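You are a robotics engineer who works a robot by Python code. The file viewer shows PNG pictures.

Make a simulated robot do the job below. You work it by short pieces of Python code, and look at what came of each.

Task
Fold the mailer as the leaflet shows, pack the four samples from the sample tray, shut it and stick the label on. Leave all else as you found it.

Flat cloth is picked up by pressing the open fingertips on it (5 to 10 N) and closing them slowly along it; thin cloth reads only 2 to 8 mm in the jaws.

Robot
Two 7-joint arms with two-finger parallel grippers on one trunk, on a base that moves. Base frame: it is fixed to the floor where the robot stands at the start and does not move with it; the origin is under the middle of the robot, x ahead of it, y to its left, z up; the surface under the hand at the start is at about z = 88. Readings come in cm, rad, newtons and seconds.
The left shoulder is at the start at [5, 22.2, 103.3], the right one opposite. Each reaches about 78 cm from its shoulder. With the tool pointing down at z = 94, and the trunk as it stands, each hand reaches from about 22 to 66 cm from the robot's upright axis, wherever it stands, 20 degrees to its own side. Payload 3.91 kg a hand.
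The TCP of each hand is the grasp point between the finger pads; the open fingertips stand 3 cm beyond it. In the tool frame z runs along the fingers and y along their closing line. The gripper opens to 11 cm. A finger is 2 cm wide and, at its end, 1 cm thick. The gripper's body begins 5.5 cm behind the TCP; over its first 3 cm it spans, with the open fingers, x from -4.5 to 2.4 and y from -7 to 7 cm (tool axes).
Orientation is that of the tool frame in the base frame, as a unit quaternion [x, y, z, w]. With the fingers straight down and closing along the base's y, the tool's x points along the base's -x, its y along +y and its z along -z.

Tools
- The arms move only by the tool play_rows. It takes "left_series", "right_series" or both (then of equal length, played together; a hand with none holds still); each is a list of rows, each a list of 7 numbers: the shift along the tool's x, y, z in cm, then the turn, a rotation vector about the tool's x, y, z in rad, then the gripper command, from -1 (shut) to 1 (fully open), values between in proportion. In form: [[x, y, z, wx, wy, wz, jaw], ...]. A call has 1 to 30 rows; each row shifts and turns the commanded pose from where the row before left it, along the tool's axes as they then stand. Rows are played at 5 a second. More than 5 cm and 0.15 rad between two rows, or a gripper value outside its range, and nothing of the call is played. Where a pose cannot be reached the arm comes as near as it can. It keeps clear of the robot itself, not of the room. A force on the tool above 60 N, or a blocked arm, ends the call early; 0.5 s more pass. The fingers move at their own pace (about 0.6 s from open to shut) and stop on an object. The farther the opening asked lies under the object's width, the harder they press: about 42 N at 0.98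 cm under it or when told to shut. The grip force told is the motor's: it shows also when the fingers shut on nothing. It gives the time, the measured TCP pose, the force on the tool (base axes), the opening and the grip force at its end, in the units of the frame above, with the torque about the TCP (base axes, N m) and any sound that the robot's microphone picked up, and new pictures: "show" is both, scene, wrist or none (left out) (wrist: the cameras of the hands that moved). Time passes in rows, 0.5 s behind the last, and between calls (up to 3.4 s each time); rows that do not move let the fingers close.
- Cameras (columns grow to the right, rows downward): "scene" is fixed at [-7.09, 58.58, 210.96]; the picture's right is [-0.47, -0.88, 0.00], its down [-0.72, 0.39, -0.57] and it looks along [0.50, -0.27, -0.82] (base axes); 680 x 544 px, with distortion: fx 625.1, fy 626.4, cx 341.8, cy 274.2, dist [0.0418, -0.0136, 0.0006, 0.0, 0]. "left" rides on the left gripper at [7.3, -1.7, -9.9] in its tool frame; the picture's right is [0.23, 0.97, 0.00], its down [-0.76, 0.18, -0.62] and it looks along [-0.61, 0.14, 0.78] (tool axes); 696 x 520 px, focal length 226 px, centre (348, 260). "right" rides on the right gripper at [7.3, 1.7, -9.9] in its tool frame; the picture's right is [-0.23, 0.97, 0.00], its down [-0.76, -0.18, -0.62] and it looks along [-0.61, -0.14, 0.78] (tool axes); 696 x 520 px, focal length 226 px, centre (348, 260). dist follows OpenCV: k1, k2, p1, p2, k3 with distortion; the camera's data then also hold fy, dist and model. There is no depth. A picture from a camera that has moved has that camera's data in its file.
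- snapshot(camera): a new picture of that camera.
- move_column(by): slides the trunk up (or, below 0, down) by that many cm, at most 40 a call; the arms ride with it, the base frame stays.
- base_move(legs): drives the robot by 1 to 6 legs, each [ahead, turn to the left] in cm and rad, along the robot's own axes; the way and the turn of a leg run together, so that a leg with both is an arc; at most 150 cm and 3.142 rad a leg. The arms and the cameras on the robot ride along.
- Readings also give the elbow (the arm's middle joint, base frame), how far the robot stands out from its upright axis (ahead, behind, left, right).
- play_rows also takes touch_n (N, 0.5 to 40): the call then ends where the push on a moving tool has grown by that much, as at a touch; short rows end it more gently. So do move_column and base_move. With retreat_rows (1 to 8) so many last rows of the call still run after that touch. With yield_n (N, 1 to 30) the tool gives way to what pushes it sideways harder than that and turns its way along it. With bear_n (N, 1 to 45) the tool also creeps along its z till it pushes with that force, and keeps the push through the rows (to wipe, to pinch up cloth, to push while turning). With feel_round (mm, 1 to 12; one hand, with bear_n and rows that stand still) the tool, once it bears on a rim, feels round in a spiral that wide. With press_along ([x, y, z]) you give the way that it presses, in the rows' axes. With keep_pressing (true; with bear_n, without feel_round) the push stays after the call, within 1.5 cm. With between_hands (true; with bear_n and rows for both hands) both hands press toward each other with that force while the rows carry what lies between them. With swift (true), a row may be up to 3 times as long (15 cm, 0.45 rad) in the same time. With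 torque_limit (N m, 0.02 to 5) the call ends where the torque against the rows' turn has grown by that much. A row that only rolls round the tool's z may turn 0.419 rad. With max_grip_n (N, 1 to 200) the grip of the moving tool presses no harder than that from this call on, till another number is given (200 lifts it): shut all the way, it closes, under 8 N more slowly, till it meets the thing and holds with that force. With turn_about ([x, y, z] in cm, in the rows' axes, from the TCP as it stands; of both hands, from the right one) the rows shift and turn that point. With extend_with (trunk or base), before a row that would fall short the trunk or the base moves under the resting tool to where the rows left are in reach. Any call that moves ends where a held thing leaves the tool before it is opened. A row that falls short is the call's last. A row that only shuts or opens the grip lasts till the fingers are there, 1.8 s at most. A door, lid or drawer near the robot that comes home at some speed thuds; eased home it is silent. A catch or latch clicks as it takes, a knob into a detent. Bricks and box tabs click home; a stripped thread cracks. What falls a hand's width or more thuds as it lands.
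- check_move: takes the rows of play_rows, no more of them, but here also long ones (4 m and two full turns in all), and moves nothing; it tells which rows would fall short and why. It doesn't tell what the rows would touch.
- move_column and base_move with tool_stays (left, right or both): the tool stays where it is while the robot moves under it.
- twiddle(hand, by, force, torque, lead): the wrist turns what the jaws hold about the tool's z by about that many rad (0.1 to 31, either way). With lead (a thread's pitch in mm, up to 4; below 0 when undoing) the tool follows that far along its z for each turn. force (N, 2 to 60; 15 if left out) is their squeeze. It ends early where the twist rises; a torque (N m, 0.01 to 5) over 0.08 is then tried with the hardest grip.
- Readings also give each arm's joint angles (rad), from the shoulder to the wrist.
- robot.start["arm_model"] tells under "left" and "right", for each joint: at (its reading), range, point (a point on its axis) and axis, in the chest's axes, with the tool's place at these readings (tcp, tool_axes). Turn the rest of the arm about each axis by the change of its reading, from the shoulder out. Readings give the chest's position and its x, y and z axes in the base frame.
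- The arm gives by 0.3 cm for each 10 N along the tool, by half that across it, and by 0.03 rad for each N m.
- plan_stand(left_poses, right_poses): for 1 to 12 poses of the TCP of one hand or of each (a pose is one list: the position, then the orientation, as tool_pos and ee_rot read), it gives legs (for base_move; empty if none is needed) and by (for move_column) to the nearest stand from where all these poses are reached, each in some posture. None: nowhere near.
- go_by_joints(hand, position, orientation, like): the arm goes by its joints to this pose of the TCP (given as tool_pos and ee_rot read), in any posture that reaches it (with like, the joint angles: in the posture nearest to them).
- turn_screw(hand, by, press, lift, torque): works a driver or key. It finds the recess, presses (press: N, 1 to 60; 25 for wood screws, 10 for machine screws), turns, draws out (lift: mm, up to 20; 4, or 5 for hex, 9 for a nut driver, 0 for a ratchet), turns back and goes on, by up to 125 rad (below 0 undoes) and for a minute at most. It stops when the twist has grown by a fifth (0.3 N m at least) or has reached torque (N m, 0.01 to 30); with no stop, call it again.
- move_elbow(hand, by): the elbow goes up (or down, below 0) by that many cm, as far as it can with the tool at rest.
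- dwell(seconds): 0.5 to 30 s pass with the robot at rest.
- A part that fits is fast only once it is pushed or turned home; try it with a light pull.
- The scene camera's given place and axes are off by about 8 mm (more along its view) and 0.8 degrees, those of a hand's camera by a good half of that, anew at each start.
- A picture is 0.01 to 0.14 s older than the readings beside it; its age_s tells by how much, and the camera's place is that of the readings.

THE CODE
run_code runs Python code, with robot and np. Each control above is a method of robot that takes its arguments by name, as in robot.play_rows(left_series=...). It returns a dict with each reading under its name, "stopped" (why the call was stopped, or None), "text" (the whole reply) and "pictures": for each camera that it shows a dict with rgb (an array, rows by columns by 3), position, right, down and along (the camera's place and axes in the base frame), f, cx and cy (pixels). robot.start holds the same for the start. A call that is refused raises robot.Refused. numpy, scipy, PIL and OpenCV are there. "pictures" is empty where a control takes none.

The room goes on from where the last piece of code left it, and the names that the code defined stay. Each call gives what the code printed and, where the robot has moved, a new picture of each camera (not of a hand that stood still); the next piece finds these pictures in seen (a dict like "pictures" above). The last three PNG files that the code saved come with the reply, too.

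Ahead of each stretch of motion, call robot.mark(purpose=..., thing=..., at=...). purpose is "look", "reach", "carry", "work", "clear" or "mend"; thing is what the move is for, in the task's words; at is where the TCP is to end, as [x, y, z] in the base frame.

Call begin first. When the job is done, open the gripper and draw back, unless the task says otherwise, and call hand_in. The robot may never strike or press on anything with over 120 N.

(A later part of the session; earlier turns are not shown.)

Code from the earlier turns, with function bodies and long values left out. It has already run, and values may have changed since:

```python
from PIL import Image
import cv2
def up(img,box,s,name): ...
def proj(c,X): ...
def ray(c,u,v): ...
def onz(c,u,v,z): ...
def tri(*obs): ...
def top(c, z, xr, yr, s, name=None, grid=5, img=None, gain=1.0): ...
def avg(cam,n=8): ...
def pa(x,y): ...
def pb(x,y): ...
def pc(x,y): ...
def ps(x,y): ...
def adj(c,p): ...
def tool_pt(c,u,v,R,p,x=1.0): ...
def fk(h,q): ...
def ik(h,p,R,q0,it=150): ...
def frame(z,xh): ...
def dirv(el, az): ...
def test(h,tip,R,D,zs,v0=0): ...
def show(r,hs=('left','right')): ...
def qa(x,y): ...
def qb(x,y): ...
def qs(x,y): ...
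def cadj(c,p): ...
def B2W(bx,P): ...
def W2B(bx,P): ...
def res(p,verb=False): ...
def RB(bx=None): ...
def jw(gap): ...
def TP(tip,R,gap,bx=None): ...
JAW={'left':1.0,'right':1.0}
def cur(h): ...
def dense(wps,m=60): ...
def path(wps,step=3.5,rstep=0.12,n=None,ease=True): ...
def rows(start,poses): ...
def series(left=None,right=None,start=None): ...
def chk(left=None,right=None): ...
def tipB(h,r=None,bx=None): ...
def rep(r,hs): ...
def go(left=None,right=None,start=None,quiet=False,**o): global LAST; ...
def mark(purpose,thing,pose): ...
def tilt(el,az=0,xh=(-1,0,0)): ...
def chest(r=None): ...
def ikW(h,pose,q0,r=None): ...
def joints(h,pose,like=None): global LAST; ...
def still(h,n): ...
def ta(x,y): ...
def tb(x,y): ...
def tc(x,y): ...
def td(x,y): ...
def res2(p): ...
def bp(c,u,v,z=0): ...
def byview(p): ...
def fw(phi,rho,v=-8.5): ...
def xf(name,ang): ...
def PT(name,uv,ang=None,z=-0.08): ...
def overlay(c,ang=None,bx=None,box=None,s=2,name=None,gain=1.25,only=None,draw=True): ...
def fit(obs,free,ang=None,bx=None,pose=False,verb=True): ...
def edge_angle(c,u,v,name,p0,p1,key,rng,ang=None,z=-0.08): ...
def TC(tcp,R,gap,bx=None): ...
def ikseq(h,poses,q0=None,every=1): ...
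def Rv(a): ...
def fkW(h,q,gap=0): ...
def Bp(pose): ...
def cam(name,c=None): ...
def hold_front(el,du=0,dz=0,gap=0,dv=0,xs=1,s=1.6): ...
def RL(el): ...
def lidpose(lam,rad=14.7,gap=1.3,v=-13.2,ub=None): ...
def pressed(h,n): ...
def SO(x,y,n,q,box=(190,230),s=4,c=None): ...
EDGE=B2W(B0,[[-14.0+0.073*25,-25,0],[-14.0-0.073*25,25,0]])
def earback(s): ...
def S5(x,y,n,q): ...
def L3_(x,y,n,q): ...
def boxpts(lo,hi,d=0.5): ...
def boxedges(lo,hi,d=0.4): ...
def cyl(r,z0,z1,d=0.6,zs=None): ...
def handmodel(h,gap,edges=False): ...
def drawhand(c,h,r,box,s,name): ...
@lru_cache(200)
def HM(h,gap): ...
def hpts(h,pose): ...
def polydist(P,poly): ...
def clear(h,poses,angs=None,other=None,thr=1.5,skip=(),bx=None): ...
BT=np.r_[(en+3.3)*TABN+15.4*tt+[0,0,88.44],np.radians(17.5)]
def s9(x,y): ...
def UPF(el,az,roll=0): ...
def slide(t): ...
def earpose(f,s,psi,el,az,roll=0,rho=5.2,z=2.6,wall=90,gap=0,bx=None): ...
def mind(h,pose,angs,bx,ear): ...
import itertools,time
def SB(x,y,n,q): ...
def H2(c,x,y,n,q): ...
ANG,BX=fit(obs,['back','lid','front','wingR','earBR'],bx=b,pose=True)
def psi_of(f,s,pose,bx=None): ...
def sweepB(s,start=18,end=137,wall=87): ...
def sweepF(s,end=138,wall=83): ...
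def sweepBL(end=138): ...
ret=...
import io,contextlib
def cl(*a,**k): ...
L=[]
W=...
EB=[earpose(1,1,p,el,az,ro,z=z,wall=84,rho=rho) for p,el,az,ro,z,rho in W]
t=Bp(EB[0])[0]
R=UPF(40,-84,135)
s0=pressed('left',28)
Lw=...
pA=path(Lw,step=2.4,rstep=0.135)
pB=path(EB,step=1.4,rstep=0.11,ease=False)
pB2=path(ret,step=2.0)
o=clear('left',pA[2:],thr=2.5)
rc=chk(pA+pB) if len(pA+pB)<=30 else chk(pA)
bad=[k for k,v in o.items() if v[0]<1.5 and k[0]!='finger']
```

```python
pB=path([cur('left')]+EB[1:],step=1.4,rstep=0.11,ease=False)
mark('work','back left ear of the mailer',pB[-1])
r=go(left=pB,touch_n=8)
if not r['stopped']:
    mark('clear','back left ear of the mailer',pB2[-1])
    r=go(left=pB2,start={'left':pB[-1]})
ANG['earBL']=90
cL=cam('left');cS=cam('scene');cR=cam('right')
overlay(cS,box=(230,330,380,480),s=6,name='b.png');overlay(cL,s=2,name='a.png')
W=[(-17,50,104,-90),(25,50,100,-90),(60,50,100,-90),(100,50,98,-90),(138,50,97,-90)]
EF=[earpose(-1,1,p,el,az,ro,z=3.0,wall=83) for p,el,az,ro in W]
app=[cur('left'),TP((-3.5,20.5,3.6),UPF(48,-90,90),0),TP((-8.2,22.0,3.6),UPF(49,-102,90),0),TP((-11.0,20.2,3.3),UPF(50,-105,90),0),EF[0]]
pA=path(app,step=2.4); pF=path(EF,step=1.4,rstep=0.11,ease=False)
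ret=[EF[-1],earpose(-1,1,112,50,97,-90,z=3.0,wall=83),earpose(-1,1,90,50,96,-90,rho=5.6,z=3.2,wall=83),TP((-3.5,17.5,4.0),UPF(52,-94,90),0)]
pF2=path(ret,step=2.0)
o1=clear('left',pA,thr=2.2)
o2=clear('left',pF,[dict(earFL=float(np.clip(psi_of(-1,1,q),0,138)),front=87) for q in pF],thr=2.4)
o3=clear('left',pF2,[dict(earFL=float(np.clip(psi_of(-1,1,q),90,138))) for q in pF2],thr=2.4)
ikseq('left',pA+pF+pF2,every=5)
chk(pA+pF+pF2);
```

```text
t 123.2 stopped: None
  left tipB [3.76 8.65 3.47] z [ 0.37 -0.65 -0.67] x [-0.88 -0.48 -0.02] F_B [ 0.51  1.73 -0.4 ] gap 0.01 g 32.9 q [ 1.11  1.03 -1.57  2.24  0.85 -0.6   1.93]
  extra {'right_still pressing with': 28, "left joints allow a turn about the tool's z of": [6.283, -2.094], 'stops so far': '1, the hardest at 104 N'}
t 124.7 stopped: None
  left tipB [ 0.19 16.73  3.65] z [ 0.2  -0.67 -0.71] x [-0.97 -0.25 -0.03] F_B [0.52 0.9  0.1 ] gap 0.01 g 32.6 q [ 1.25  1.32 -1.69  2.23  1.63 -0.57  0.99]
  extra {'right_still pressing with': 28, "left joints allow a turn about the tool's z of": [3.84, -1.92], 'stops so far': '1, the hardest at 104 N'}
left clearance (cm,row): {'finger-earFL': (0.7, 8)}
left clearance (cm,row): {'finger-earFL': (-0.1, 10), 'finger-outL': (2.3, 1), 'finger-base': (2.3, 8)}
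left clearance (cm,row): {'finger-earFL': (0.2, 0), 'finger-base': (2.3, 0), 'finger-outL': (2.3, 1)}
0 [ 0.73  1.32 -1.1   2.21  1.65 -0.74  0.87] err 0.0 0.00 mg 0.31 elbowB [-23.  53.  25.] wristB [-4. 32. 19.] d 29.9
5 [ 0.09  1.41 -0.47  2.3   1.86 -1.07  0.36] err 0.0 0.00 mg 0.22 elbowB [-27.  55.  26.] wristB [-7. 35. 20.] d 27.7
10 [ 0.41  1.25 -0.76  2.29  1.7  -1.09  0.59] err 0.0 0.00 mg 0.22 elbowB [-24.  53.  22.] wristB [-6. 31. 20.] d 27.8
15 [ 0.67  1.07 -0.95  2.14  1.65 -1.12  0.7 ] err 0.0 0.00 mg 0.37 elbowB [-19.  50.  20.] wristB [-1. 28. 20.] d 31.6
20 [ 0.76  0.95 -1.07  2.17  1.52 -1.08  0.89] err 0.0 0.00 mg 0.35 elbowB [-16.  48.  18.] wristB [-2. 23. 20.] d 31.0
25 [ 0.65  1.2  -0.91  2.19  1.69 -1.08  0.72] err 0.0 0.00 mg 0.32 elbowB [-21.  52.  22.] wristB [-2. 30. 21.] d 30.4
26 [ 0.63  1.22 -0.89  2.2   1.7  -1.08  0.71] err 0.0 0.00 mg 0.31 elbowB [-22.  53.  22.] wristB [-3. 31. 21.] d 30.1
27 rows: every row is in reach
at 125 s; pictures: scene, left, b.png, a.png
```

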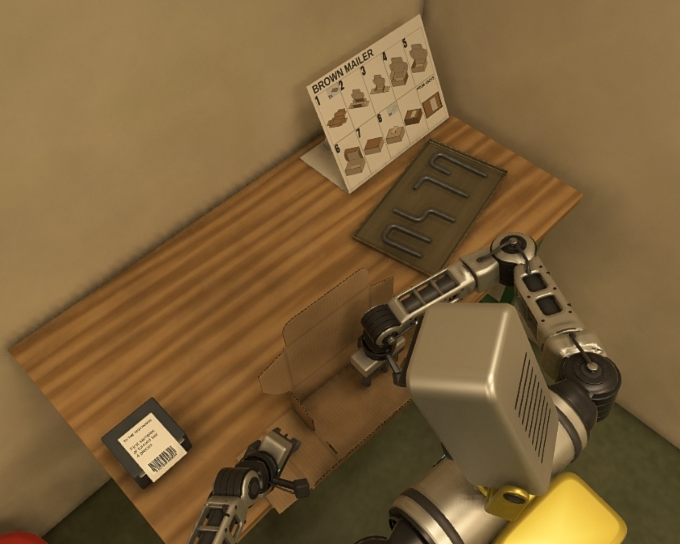

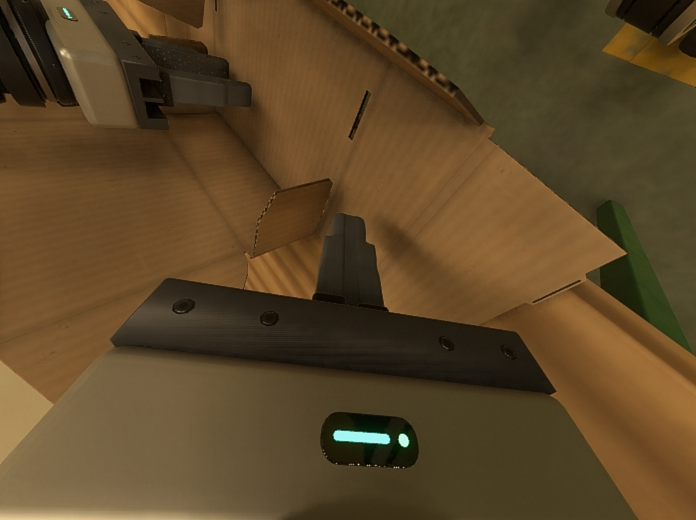

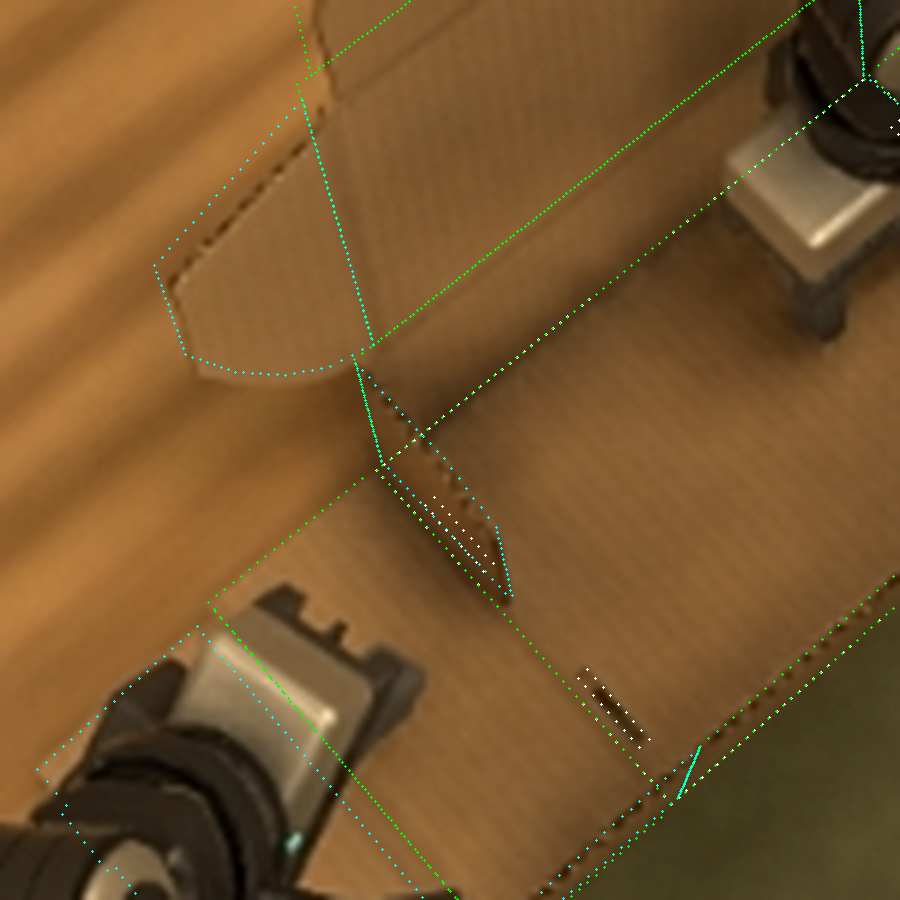

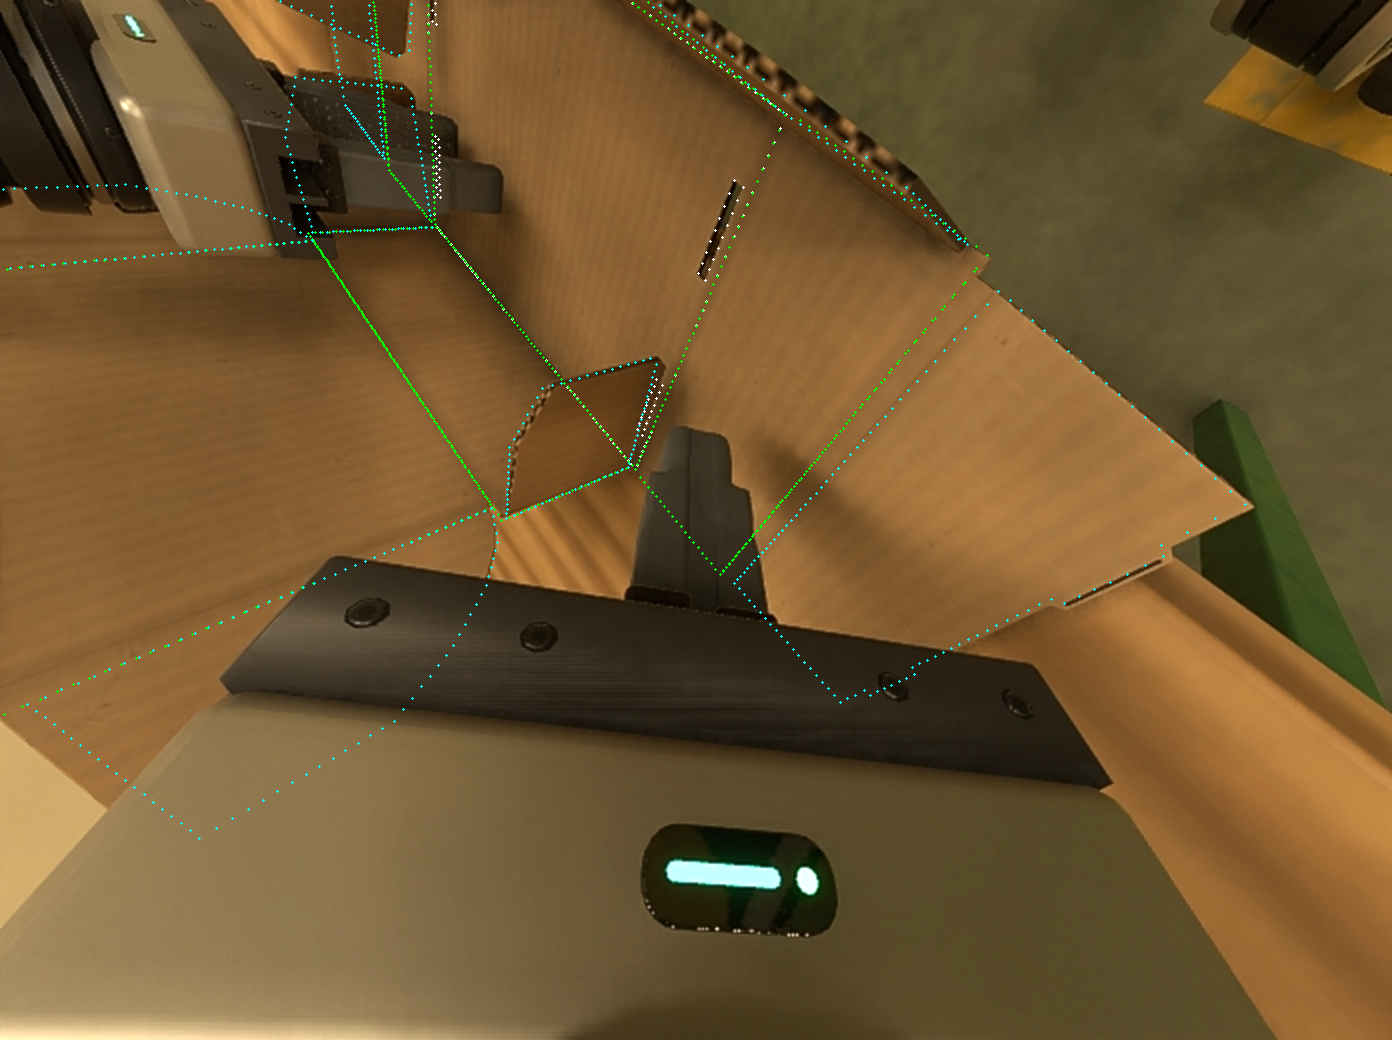

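```python
ANG.update(earBL=88,back=85,lid=-1)
mark('reach','front left ear of the mailer',pA[-1])
r=go(left=pA,quiet=True); assert not r['stopped']
mark('work','front left ear of the mailer',pF[-1])
r=go(left=pF,touch_n=8)
if not r['stopped']:
    mark('clear','front left ear of the mailer',pF2[-1])
    r=go(left=pF2,start={'left':pF[-1]})
ANG['earFL']=90
cL=cam('left');cS=cam('scene');cR=cam('right')
overlay(cS,box=(230,330,380,480),s=6,name='b.png');overlay(cL,s=2,name='a.png');overlay(cR,s=2,name='c.png');
```

```text
t 133.0 stopped: None
  left tipB [-3.64  8.56  2.81] z [-0.07 -0.64 -0.76] x [-0.99  0.12 -0.  ] F_B [-0.29  1.82 -0.1 ] gap 0.01 g 32.1 q [ 1.25  0.99 -1.66  2.17  1.62 -0.77  0.93]
  extra {'right_still pressing with': 28, "left joints allow a turn about the tool's z of": [3.84, -2.094], 'stops so far': '1, the hardest at 104 N'}
t 134.8 stopped: None
  left tipB [-3.71 17.61  3.93] z [-0.04 -0.62 -0.78] x [-1.    0.07 -0.  ] F_B [-0.1   0.44  0.9 ] gap 0.01 g 32.8 q [ 1.23  1.29 -1.59  2.2   1.81 -0.87  0.66]
  extra {'right_still pressing with': 28, "left joints allow a turn about the tool's z of": [3.665, -2.269], 'stops so far': '1, the hardest at 104 N'}
at 135 s; pictures: scene, left, b.png, a.png, c.png
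```

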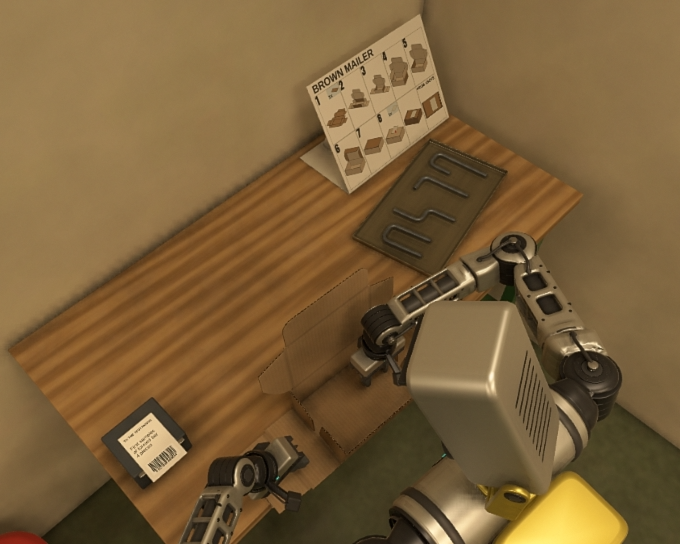

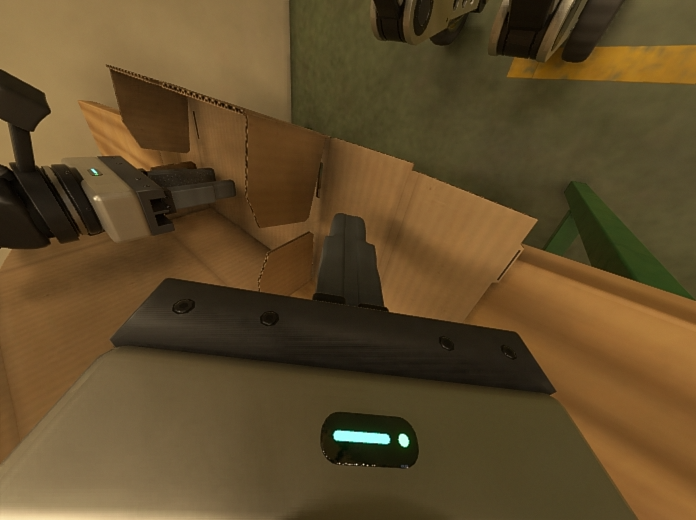

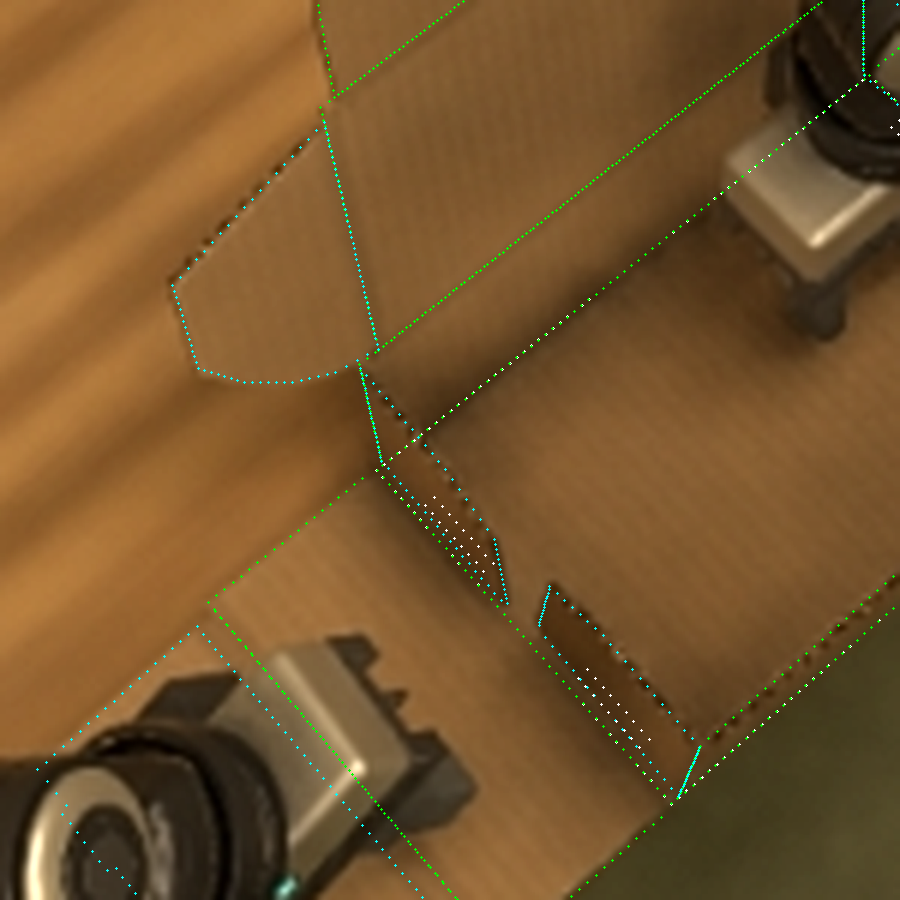

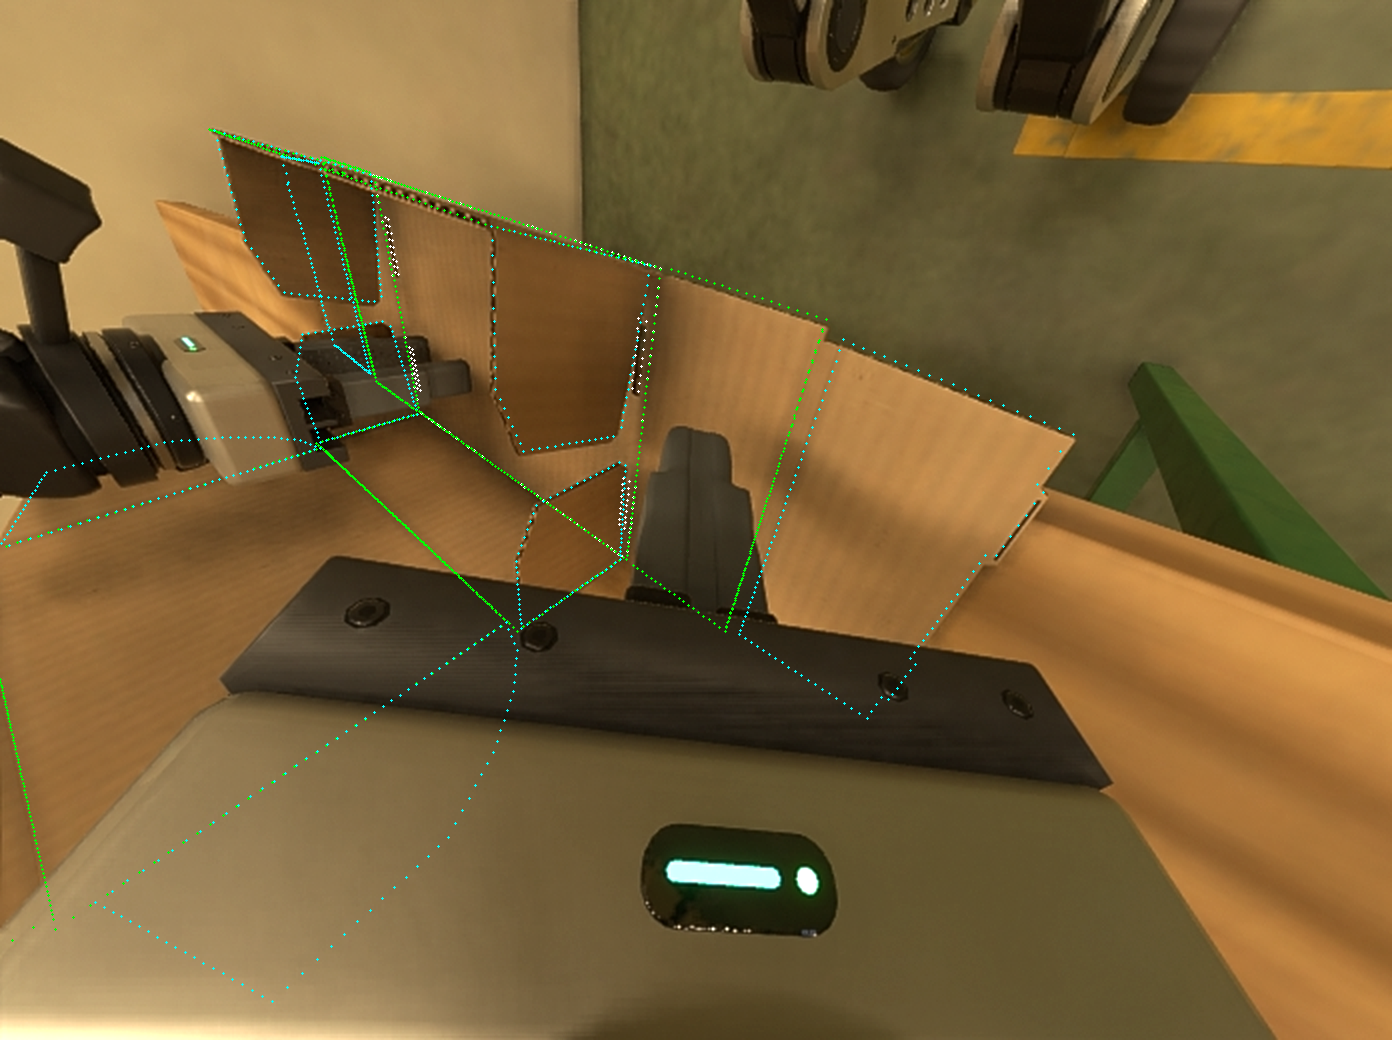

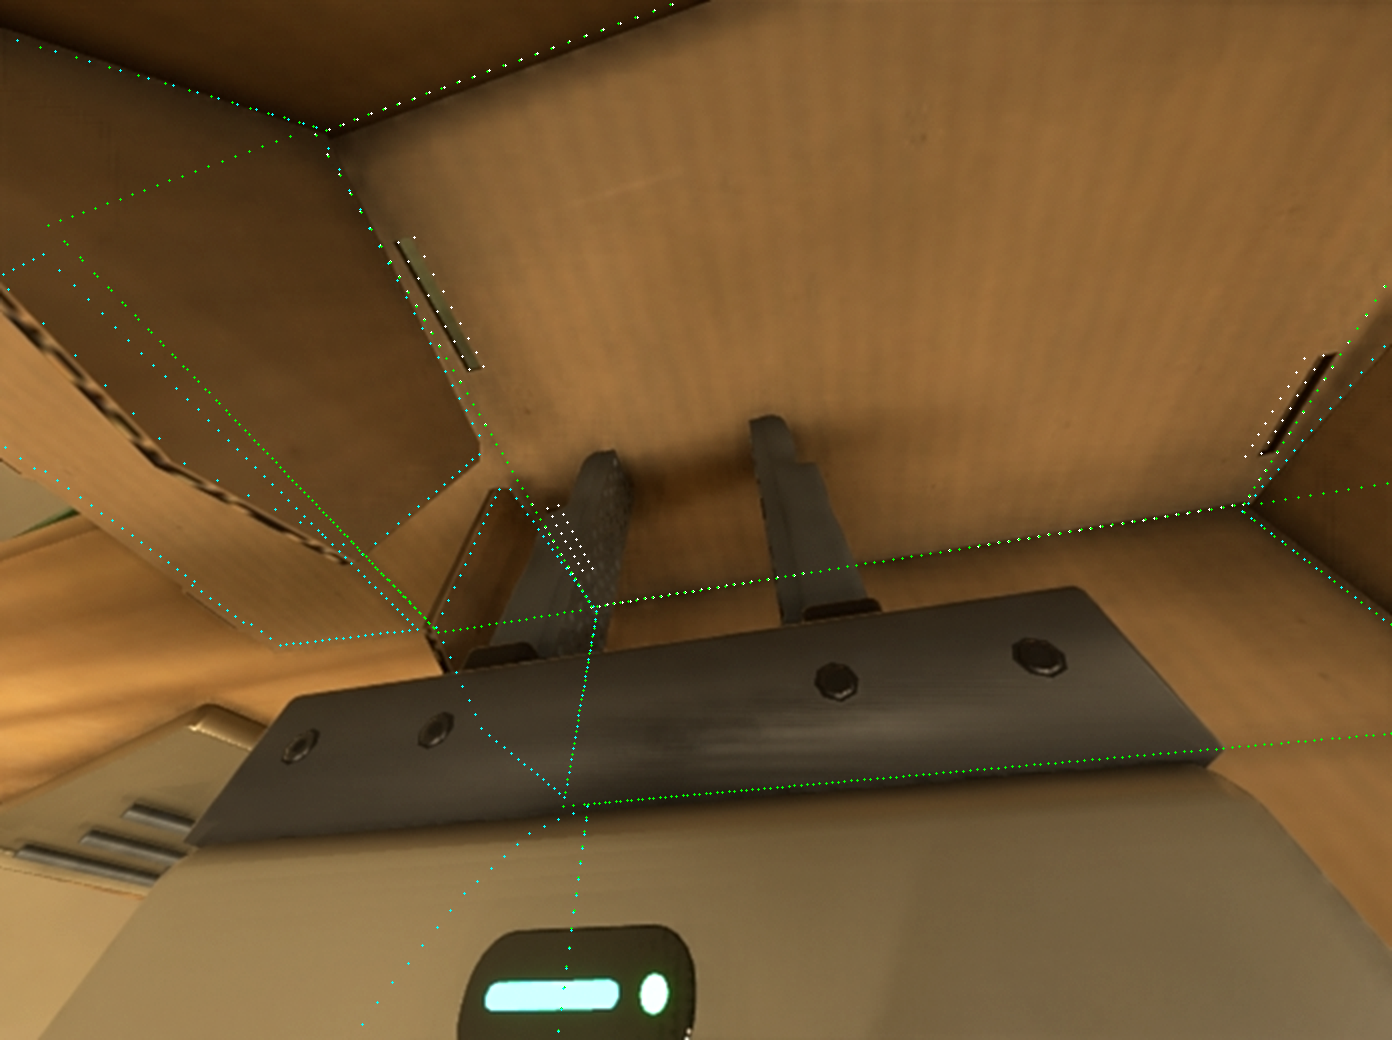

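```python
print('edge from picture',[W2B(BX,onz(cL,u/2,v/2,88.2)) for u,v in((1040,520),(1390,662))],'model',W2B(BX,EDGE))
def sideR(s,el): return frame((0,-s*np.cos(np.radians(el)),-np.sin(np.radians(el))),(-1,0,0))
def sidepose(s,phi,beta,el,gap,u,vf=25.9):
    S='L' if s>0 else 'R'; a=dict(ANG,**{'out'+S:phi,'strip'+S:beta/2,'inn'+S:beta/2})
    C=PT('inn'+S,(u,s*vf),a,z=-0.21); n=C-PT('inn'+S,(u,s*vf),a,z=0.79)
    R=sideR(s,el); yin=R[:,1]*np.sign(-s*R[1,1])
    offs=[yin*(gap/2+1.0),yin*(gap/2)]+([-yin*1.0] if gap<0.3 else [])
    o=min(offs,key=lambda o:o@n)
    return TP(C-o,R,gap),a
def cornerpose(s,w,z,u,el=60):
    R=sideR(s,el); yin=R[:,1]*np.sign(-s*R[1,1]); return TP(np.array([u,s*w,z])-yin,R,0)
def stage1(s,uh):
    W=[cornerpose(s,28.4,2.0,uh),cornerpose(s,28.1,-1.4,uh),cornerpose(s,27.3,-2.4,uh),cornerpose(s,26.15,-2.2,uh)]
    S1=[sidepose(s,p,0,el,0,u) for p,el,u in((-2,60,uh),(12,60,uh+0.3),(26,60,uh+1),(40,59,uh+2),(54,58,uh*0.5),(68,57,uh*0.35),(80,56,uh*0.22),(89,56,uh*0.15))]
    return W,S1
def stage2(s,u0):
    out=[]
    for b,el,wo,u in((20,60,None,u0*0.6),(40,67,None,u0*0.3),(60,79,11.8,0),(80,88,14.0,0),(100,90,13.5,0),(120,90,12.7,0),(140,90,12.3,0),(160,90,12.15,0),(180,90,12.0,0)):
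        g=0
        if wo:
            g=5
            for k in range(6):
                p,a=sidepose(s,90,b,el,g,u); t,R=Bp(p); g+=wo-(abs(t[1])+g/2*abs(R[1,1]))
        out.append(sidepose(s,90,b,el,g,u))
    return out
uh=-6.3
W,S1=stage1(1,uh); S2=stage2(1,uh*0.15)
for p,a in S1+S2: print(a['outL'],a['stripL']*2,Bp(p)[0],'gap %.1f'%((p[2]+1)*5.5))
pA=path([cur('left'),TP((-5.5,25,4.2),sideR(1,57),0)]+W,step=2.0)
clear('left',pA,thr=1.5)
clear('left',[p for p,a in S1],[a for p,a in S1],thr=2.5)
clear('left',[p for p,a in S2],[a for p,a in S2],thr=4)
p1=path([W[-1]]+[p for p,a in S1],step=1.8)
ikseq('left',pA+p1+[p for p,a in S2],every=4)
print(len(pA),len(p1)); chk(pA+p1);
```

```text
edge from picture [array([-4.45, 27.53, -0.24]), array([-4.65, 34.77, -0.24])] model [[ -0.41 -22.31   0.  ]
 [ -4.16  27.68   0.  ]]
-2 0.0 [-6.3  26.75 -1.2 ] gap 0.0
12 0.0 [-6.   26.49  2.21] gap 0.0
26 0.0 [-5.3  25.4   5.46] gap 0.0
40 0.0 [-4.3  23.55  8.34] gap 0.0
54 0.0 [-3.15 21.06 10.68] gap 0.0
68 0.0 [-2.21 18.07 12.35] gap 0.0
80 0.0 [-1.39 15.25 13.17] gap 0.0
89 0.0 [-0.94 13.05 13.41] gap 0.0
90 20.0 [-0.57 10.67 13.14] gap 0.0
90 40.0 [-0.28  8.78 12.23] gap 0.0
90 60.0 [ 0.    9.58 10.39] gap 4.5
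90 80.0 [ 0.   10.26  8.85] gap 7.5
90 100.0 [-0.    9.44  6.85] gap 8.1
90 120.0 [-0.    9.33  4.79] gap 6.7
90 140.0 [0.   9.74 3.05] gap 5.1
90 160.0 [ 0.   10.53  1.85] gap 3.2
90 180.0 [-0.   11.46  1.31] gap 1.1
left clearance (cm,row): {'finger-innL': (0.1, 10), 'finger-table': (0.9, 8), 'body-table': (1.3, 9)}
left clearance (cm,row): {'finger-innL': (-0.1, 2), 'finger-table': (1.1, 0)}
left clearance (cm,row): {'finger-innL': (-0.1, 7), 'finger-earBL': (-0.0, 8), 'finger-outL': (-0.0, 8), 'finger-stripL': (0.1, 8), 'finger-earFL': (0.3, 8), 'knuckle-outL': (1.1, 8), 'knuckle-stripL': (1.1, 8), 'knuckle-innL': (1.1, 8), 'finger-base': (1.3, 8), 'finger-table': (1.5, 8), 'knuckle-earFL': (2.1, 8), 'knuckle-earBL': (2.1, 8), 'body-outL': (2.2, 8), 'body-stripL': (2.2, 8), 'body-innL': (2.2, 8), 'body-earBL': (2.4, 8), 'body-hand': (2.6, 5), 'body-earFL': (2.7, 8), 'knuckle-hand': (3.5, 4), 'finger-hand': (3.8, 4)}
0 [ 0.78  1.3  -1.09  2.22  1.74 -0.99  0.68] err 0.0 0.00 mg 0.29 elbowB [-22.  53.  25.] wristB [-3. 32. 21.] d 29.7
4 [ 0.41  1.56 -0.76  2.25  1.84 -0.97  0.53] err 0.0 0.00 mg 0.26 elbowB [-27.  55.  30.] wristB [-6. 38. 23.] d 28.9
8 [ 0.31  1.54 -0.85  2.14  1.77 -0.86  0.4 ] err 0.0 0.00 mg 0.37 elbowB [-27.  55.  30.] wristB [-6. 40. 17.] d 31.5
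12 [ 0.27  1.5  -0.76  2.21  1.7  -0.91  0.52] err 0.0 0.00 mg 0.31 elbowB [-27.  55.  29.] wristB [-6. 38. 18.] d 30.0
16 [ 0.4   1.51 -0.64  2.28  1.79 -1.08  0.65] err 0.0 0.00 mg 0.24 elbowB [-27.  55.  29.] wristB [-5. 36. 25.] d 28.2
20 [ 0.8   1.35 -0.83  2.28  1.81 -1.23  0.85] err 0.0 0.00 mg 0.24 elbowB [-23.  54.  27.] wristB [-3. 33. 29.] d 28.2
24 [ 1.13  1.15 -1.08  2.24  1.78 -1.23  1.05] err 0.0 0.00 mg 0.27 elbowB [-17.  51.  26.] wristB [-1. 27. 31.] d 29.0
28 [ 1.45  0.81 -1.4   2.16  1.63 -1.29  1.36] err 0.0 0.00 mg 0.35 elbowB [-8. 45. 29.] wristB [-0. 17. 32.] d 31.1
32 [ 1.56  0.52 -1.72  2.02  1.49 -1.44  1.53] err 0.0 0.00 mg 0.49 elbowB [-3. 38. 31.] wristB [-0.  9. 27.] d 34.6
35 [ 1.43  0.6  -1.7   2.03  1.37 -1.44  1.48] err 0.0 0.00 mg 0.48 elbowB [-4. 40. 28.] wristB [-0. 11. 23.] d 34.3
11 16
27 rows: every row is in reach
at 135 s; pictures: scene
```

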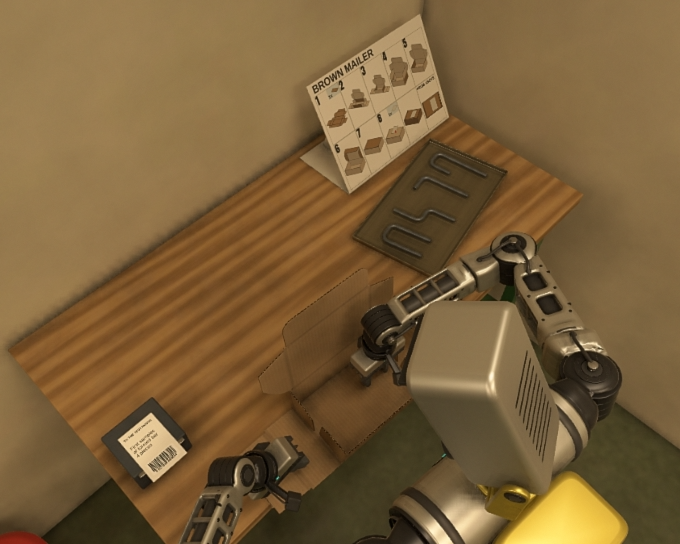

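```python
uh=-6.4
W,S1=stage1(1,uh); S2=stage2(1,uh*0.15)
pA=path([cur('left'),TP((-5.6,25,4.2),sideR(1,57),0),cornerpose(1,28.4,1.0,uh)],step=2.4)
mark('reach','left side flap of the mailer',pA[-1])
r=go(left=pA)
cL=cam('left')
im=overlay(cL,box=(150,50,600,400),s=3)
for x,y in (proj(cL,B2W(BX,[[-4.16-0.075*(v-27.68),v,-0.24] for v in np.arange(10,45,0.5)]))-[150,50])*3: cv2.circle(im,(int(x),int(y)),2,(255,0,0),-1)
Image.fromarray(im).save('a.png')
```

```text
t 137.3 stopped: None
  left tipB [-6.31 29.05  0.43] z [ 0.   -0.5  -0.86] x [-1.  0. -0.] F_B [-0.24 -0.15  0.2 ] gap 0.01 g 32.4 q [ 1.14  1.59 -1.61  2.18  1.81 -0.91  0.41]
  extra {'right_still pressing with': 28, "left joints allow a turn about the tool's z of": [3.316, -2.443], 'stops so far': '1, the hardest at 104 N'}
at 137 s; pictures: scene, left, a.png
```

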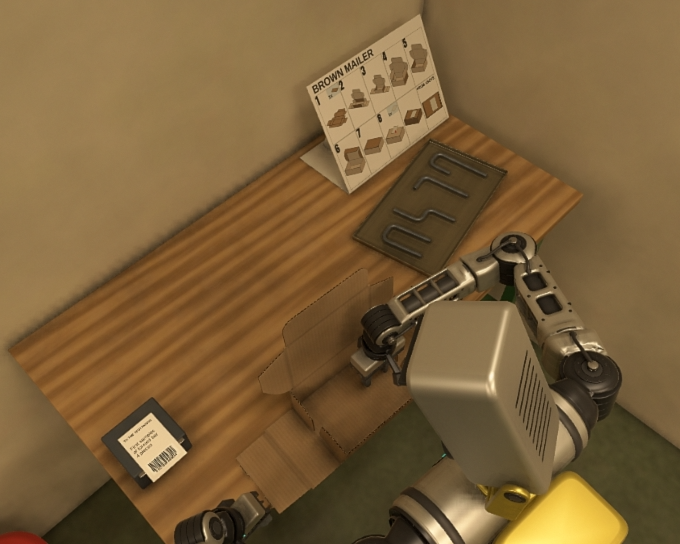

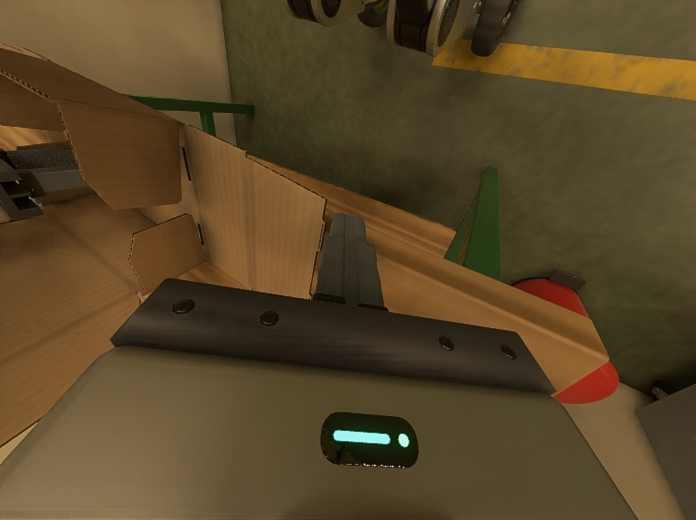

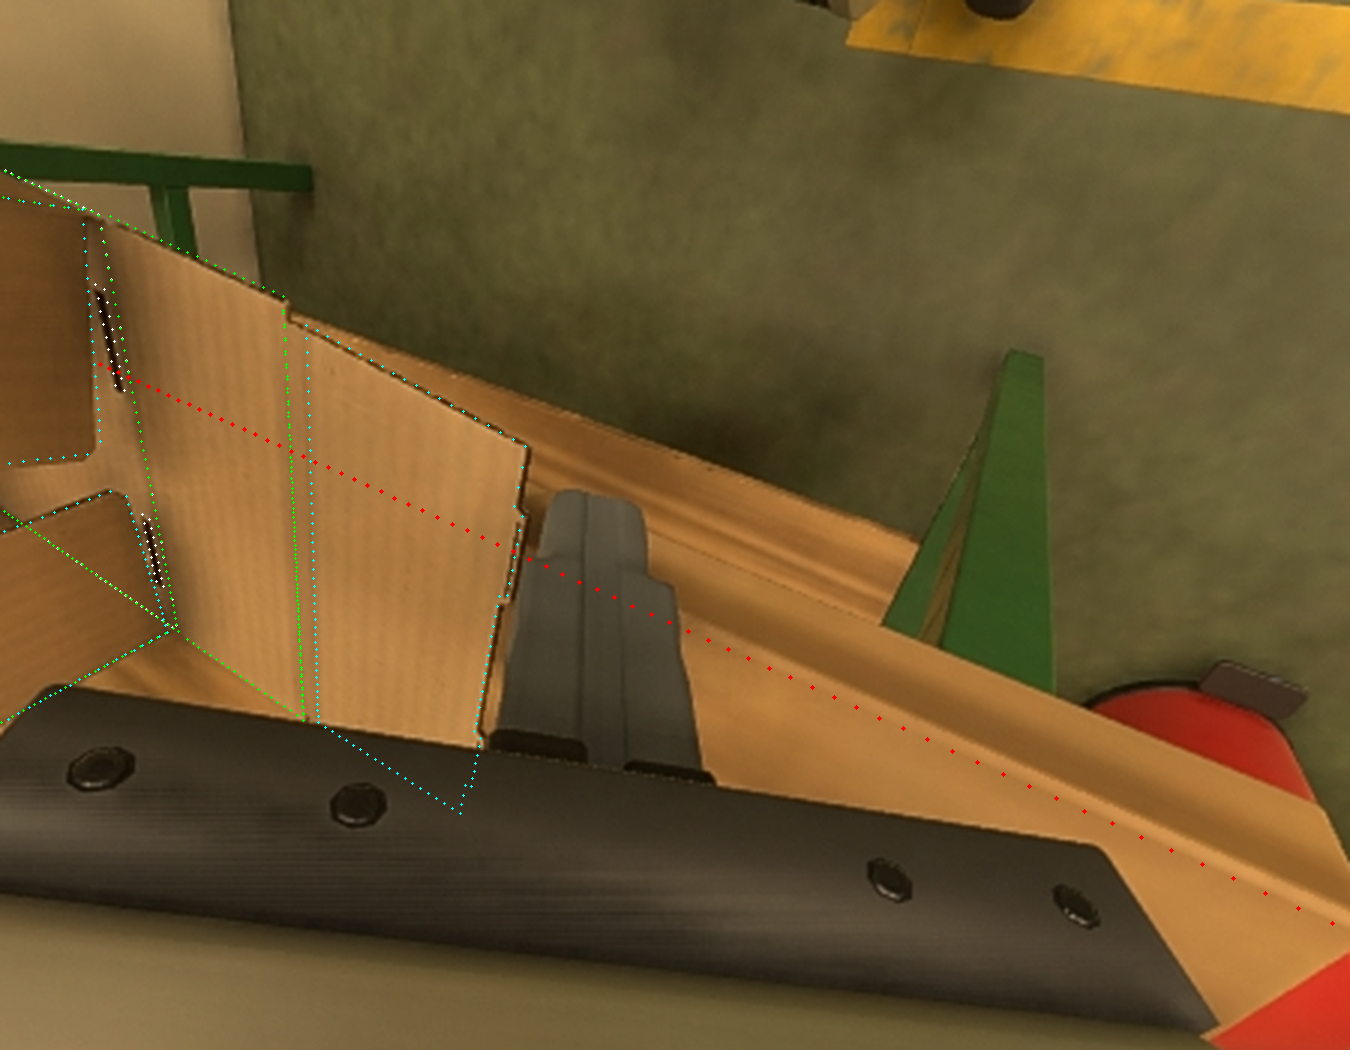

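```python
p0=path([cur('left')]+W[1:]+[p for p,a in S1[:2]],step=1.0,ease=False)
p1=path([p for p,a in S1[1:]],step=1.6); p1+=[p1[-1]]*2
mark('work','left side wall of the mailer',p1[-1])
r=go(left=p0,touch_n=10)
if not r['stopped']: r=go(left=p1,start={'left':p0[-1]})
ANG['outL']=89
cL=cam('left');cS=cam('scene');cR=cam('right')
overlay(cS,box=(230,330,380,480),s=6,name='b.png');overlay(cL,s=2,name='a.png');overlay(cR,box=(396,60,696,400),s=3,name='c.png');
```

```text
t 141.6 stopped: None
  left tipB [-6.18 26.5   2.45] z [-0.   -0.49 -0.87] x [-1.  0.  0.] F_B [-1.64 -0.44 -1.1 ] gap 0.01 g 32.9 q [ 1.16  1.55 -1.55  2.25  1.76 -0.95  0.56]
  extra {'right_still pressing with': 28, "left joints allow a turn about the tool's z of": [3.491, -2.443], 'stops so far': '1, the hardest at 104 N'}
t 144.8 stopped: None
  left tipB [-1.   13.13 13.6 ] z [ 0.   -0.56 -0.83] x [-1. -0. -0.] F_B [-0.21  0.87 -0.3 ] gap 0.01 g 32.3 q [ 1.46  1.11 -1.44  2.23  1.81 -1.09  1.1 ]
  extra {'left_mean force': [-0.89, 0.43, -0.46], 'right_mean force': [-2.57, -2.84, 28.28], 'right_still pressing with': 28, "left joints allow a turn about the tool's z of": [4.014, -1.92], 'stops so far': '1, the hardest at 104 N'}
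at 145 s; pictures: scene, left, b.png, a.png, c.png
```

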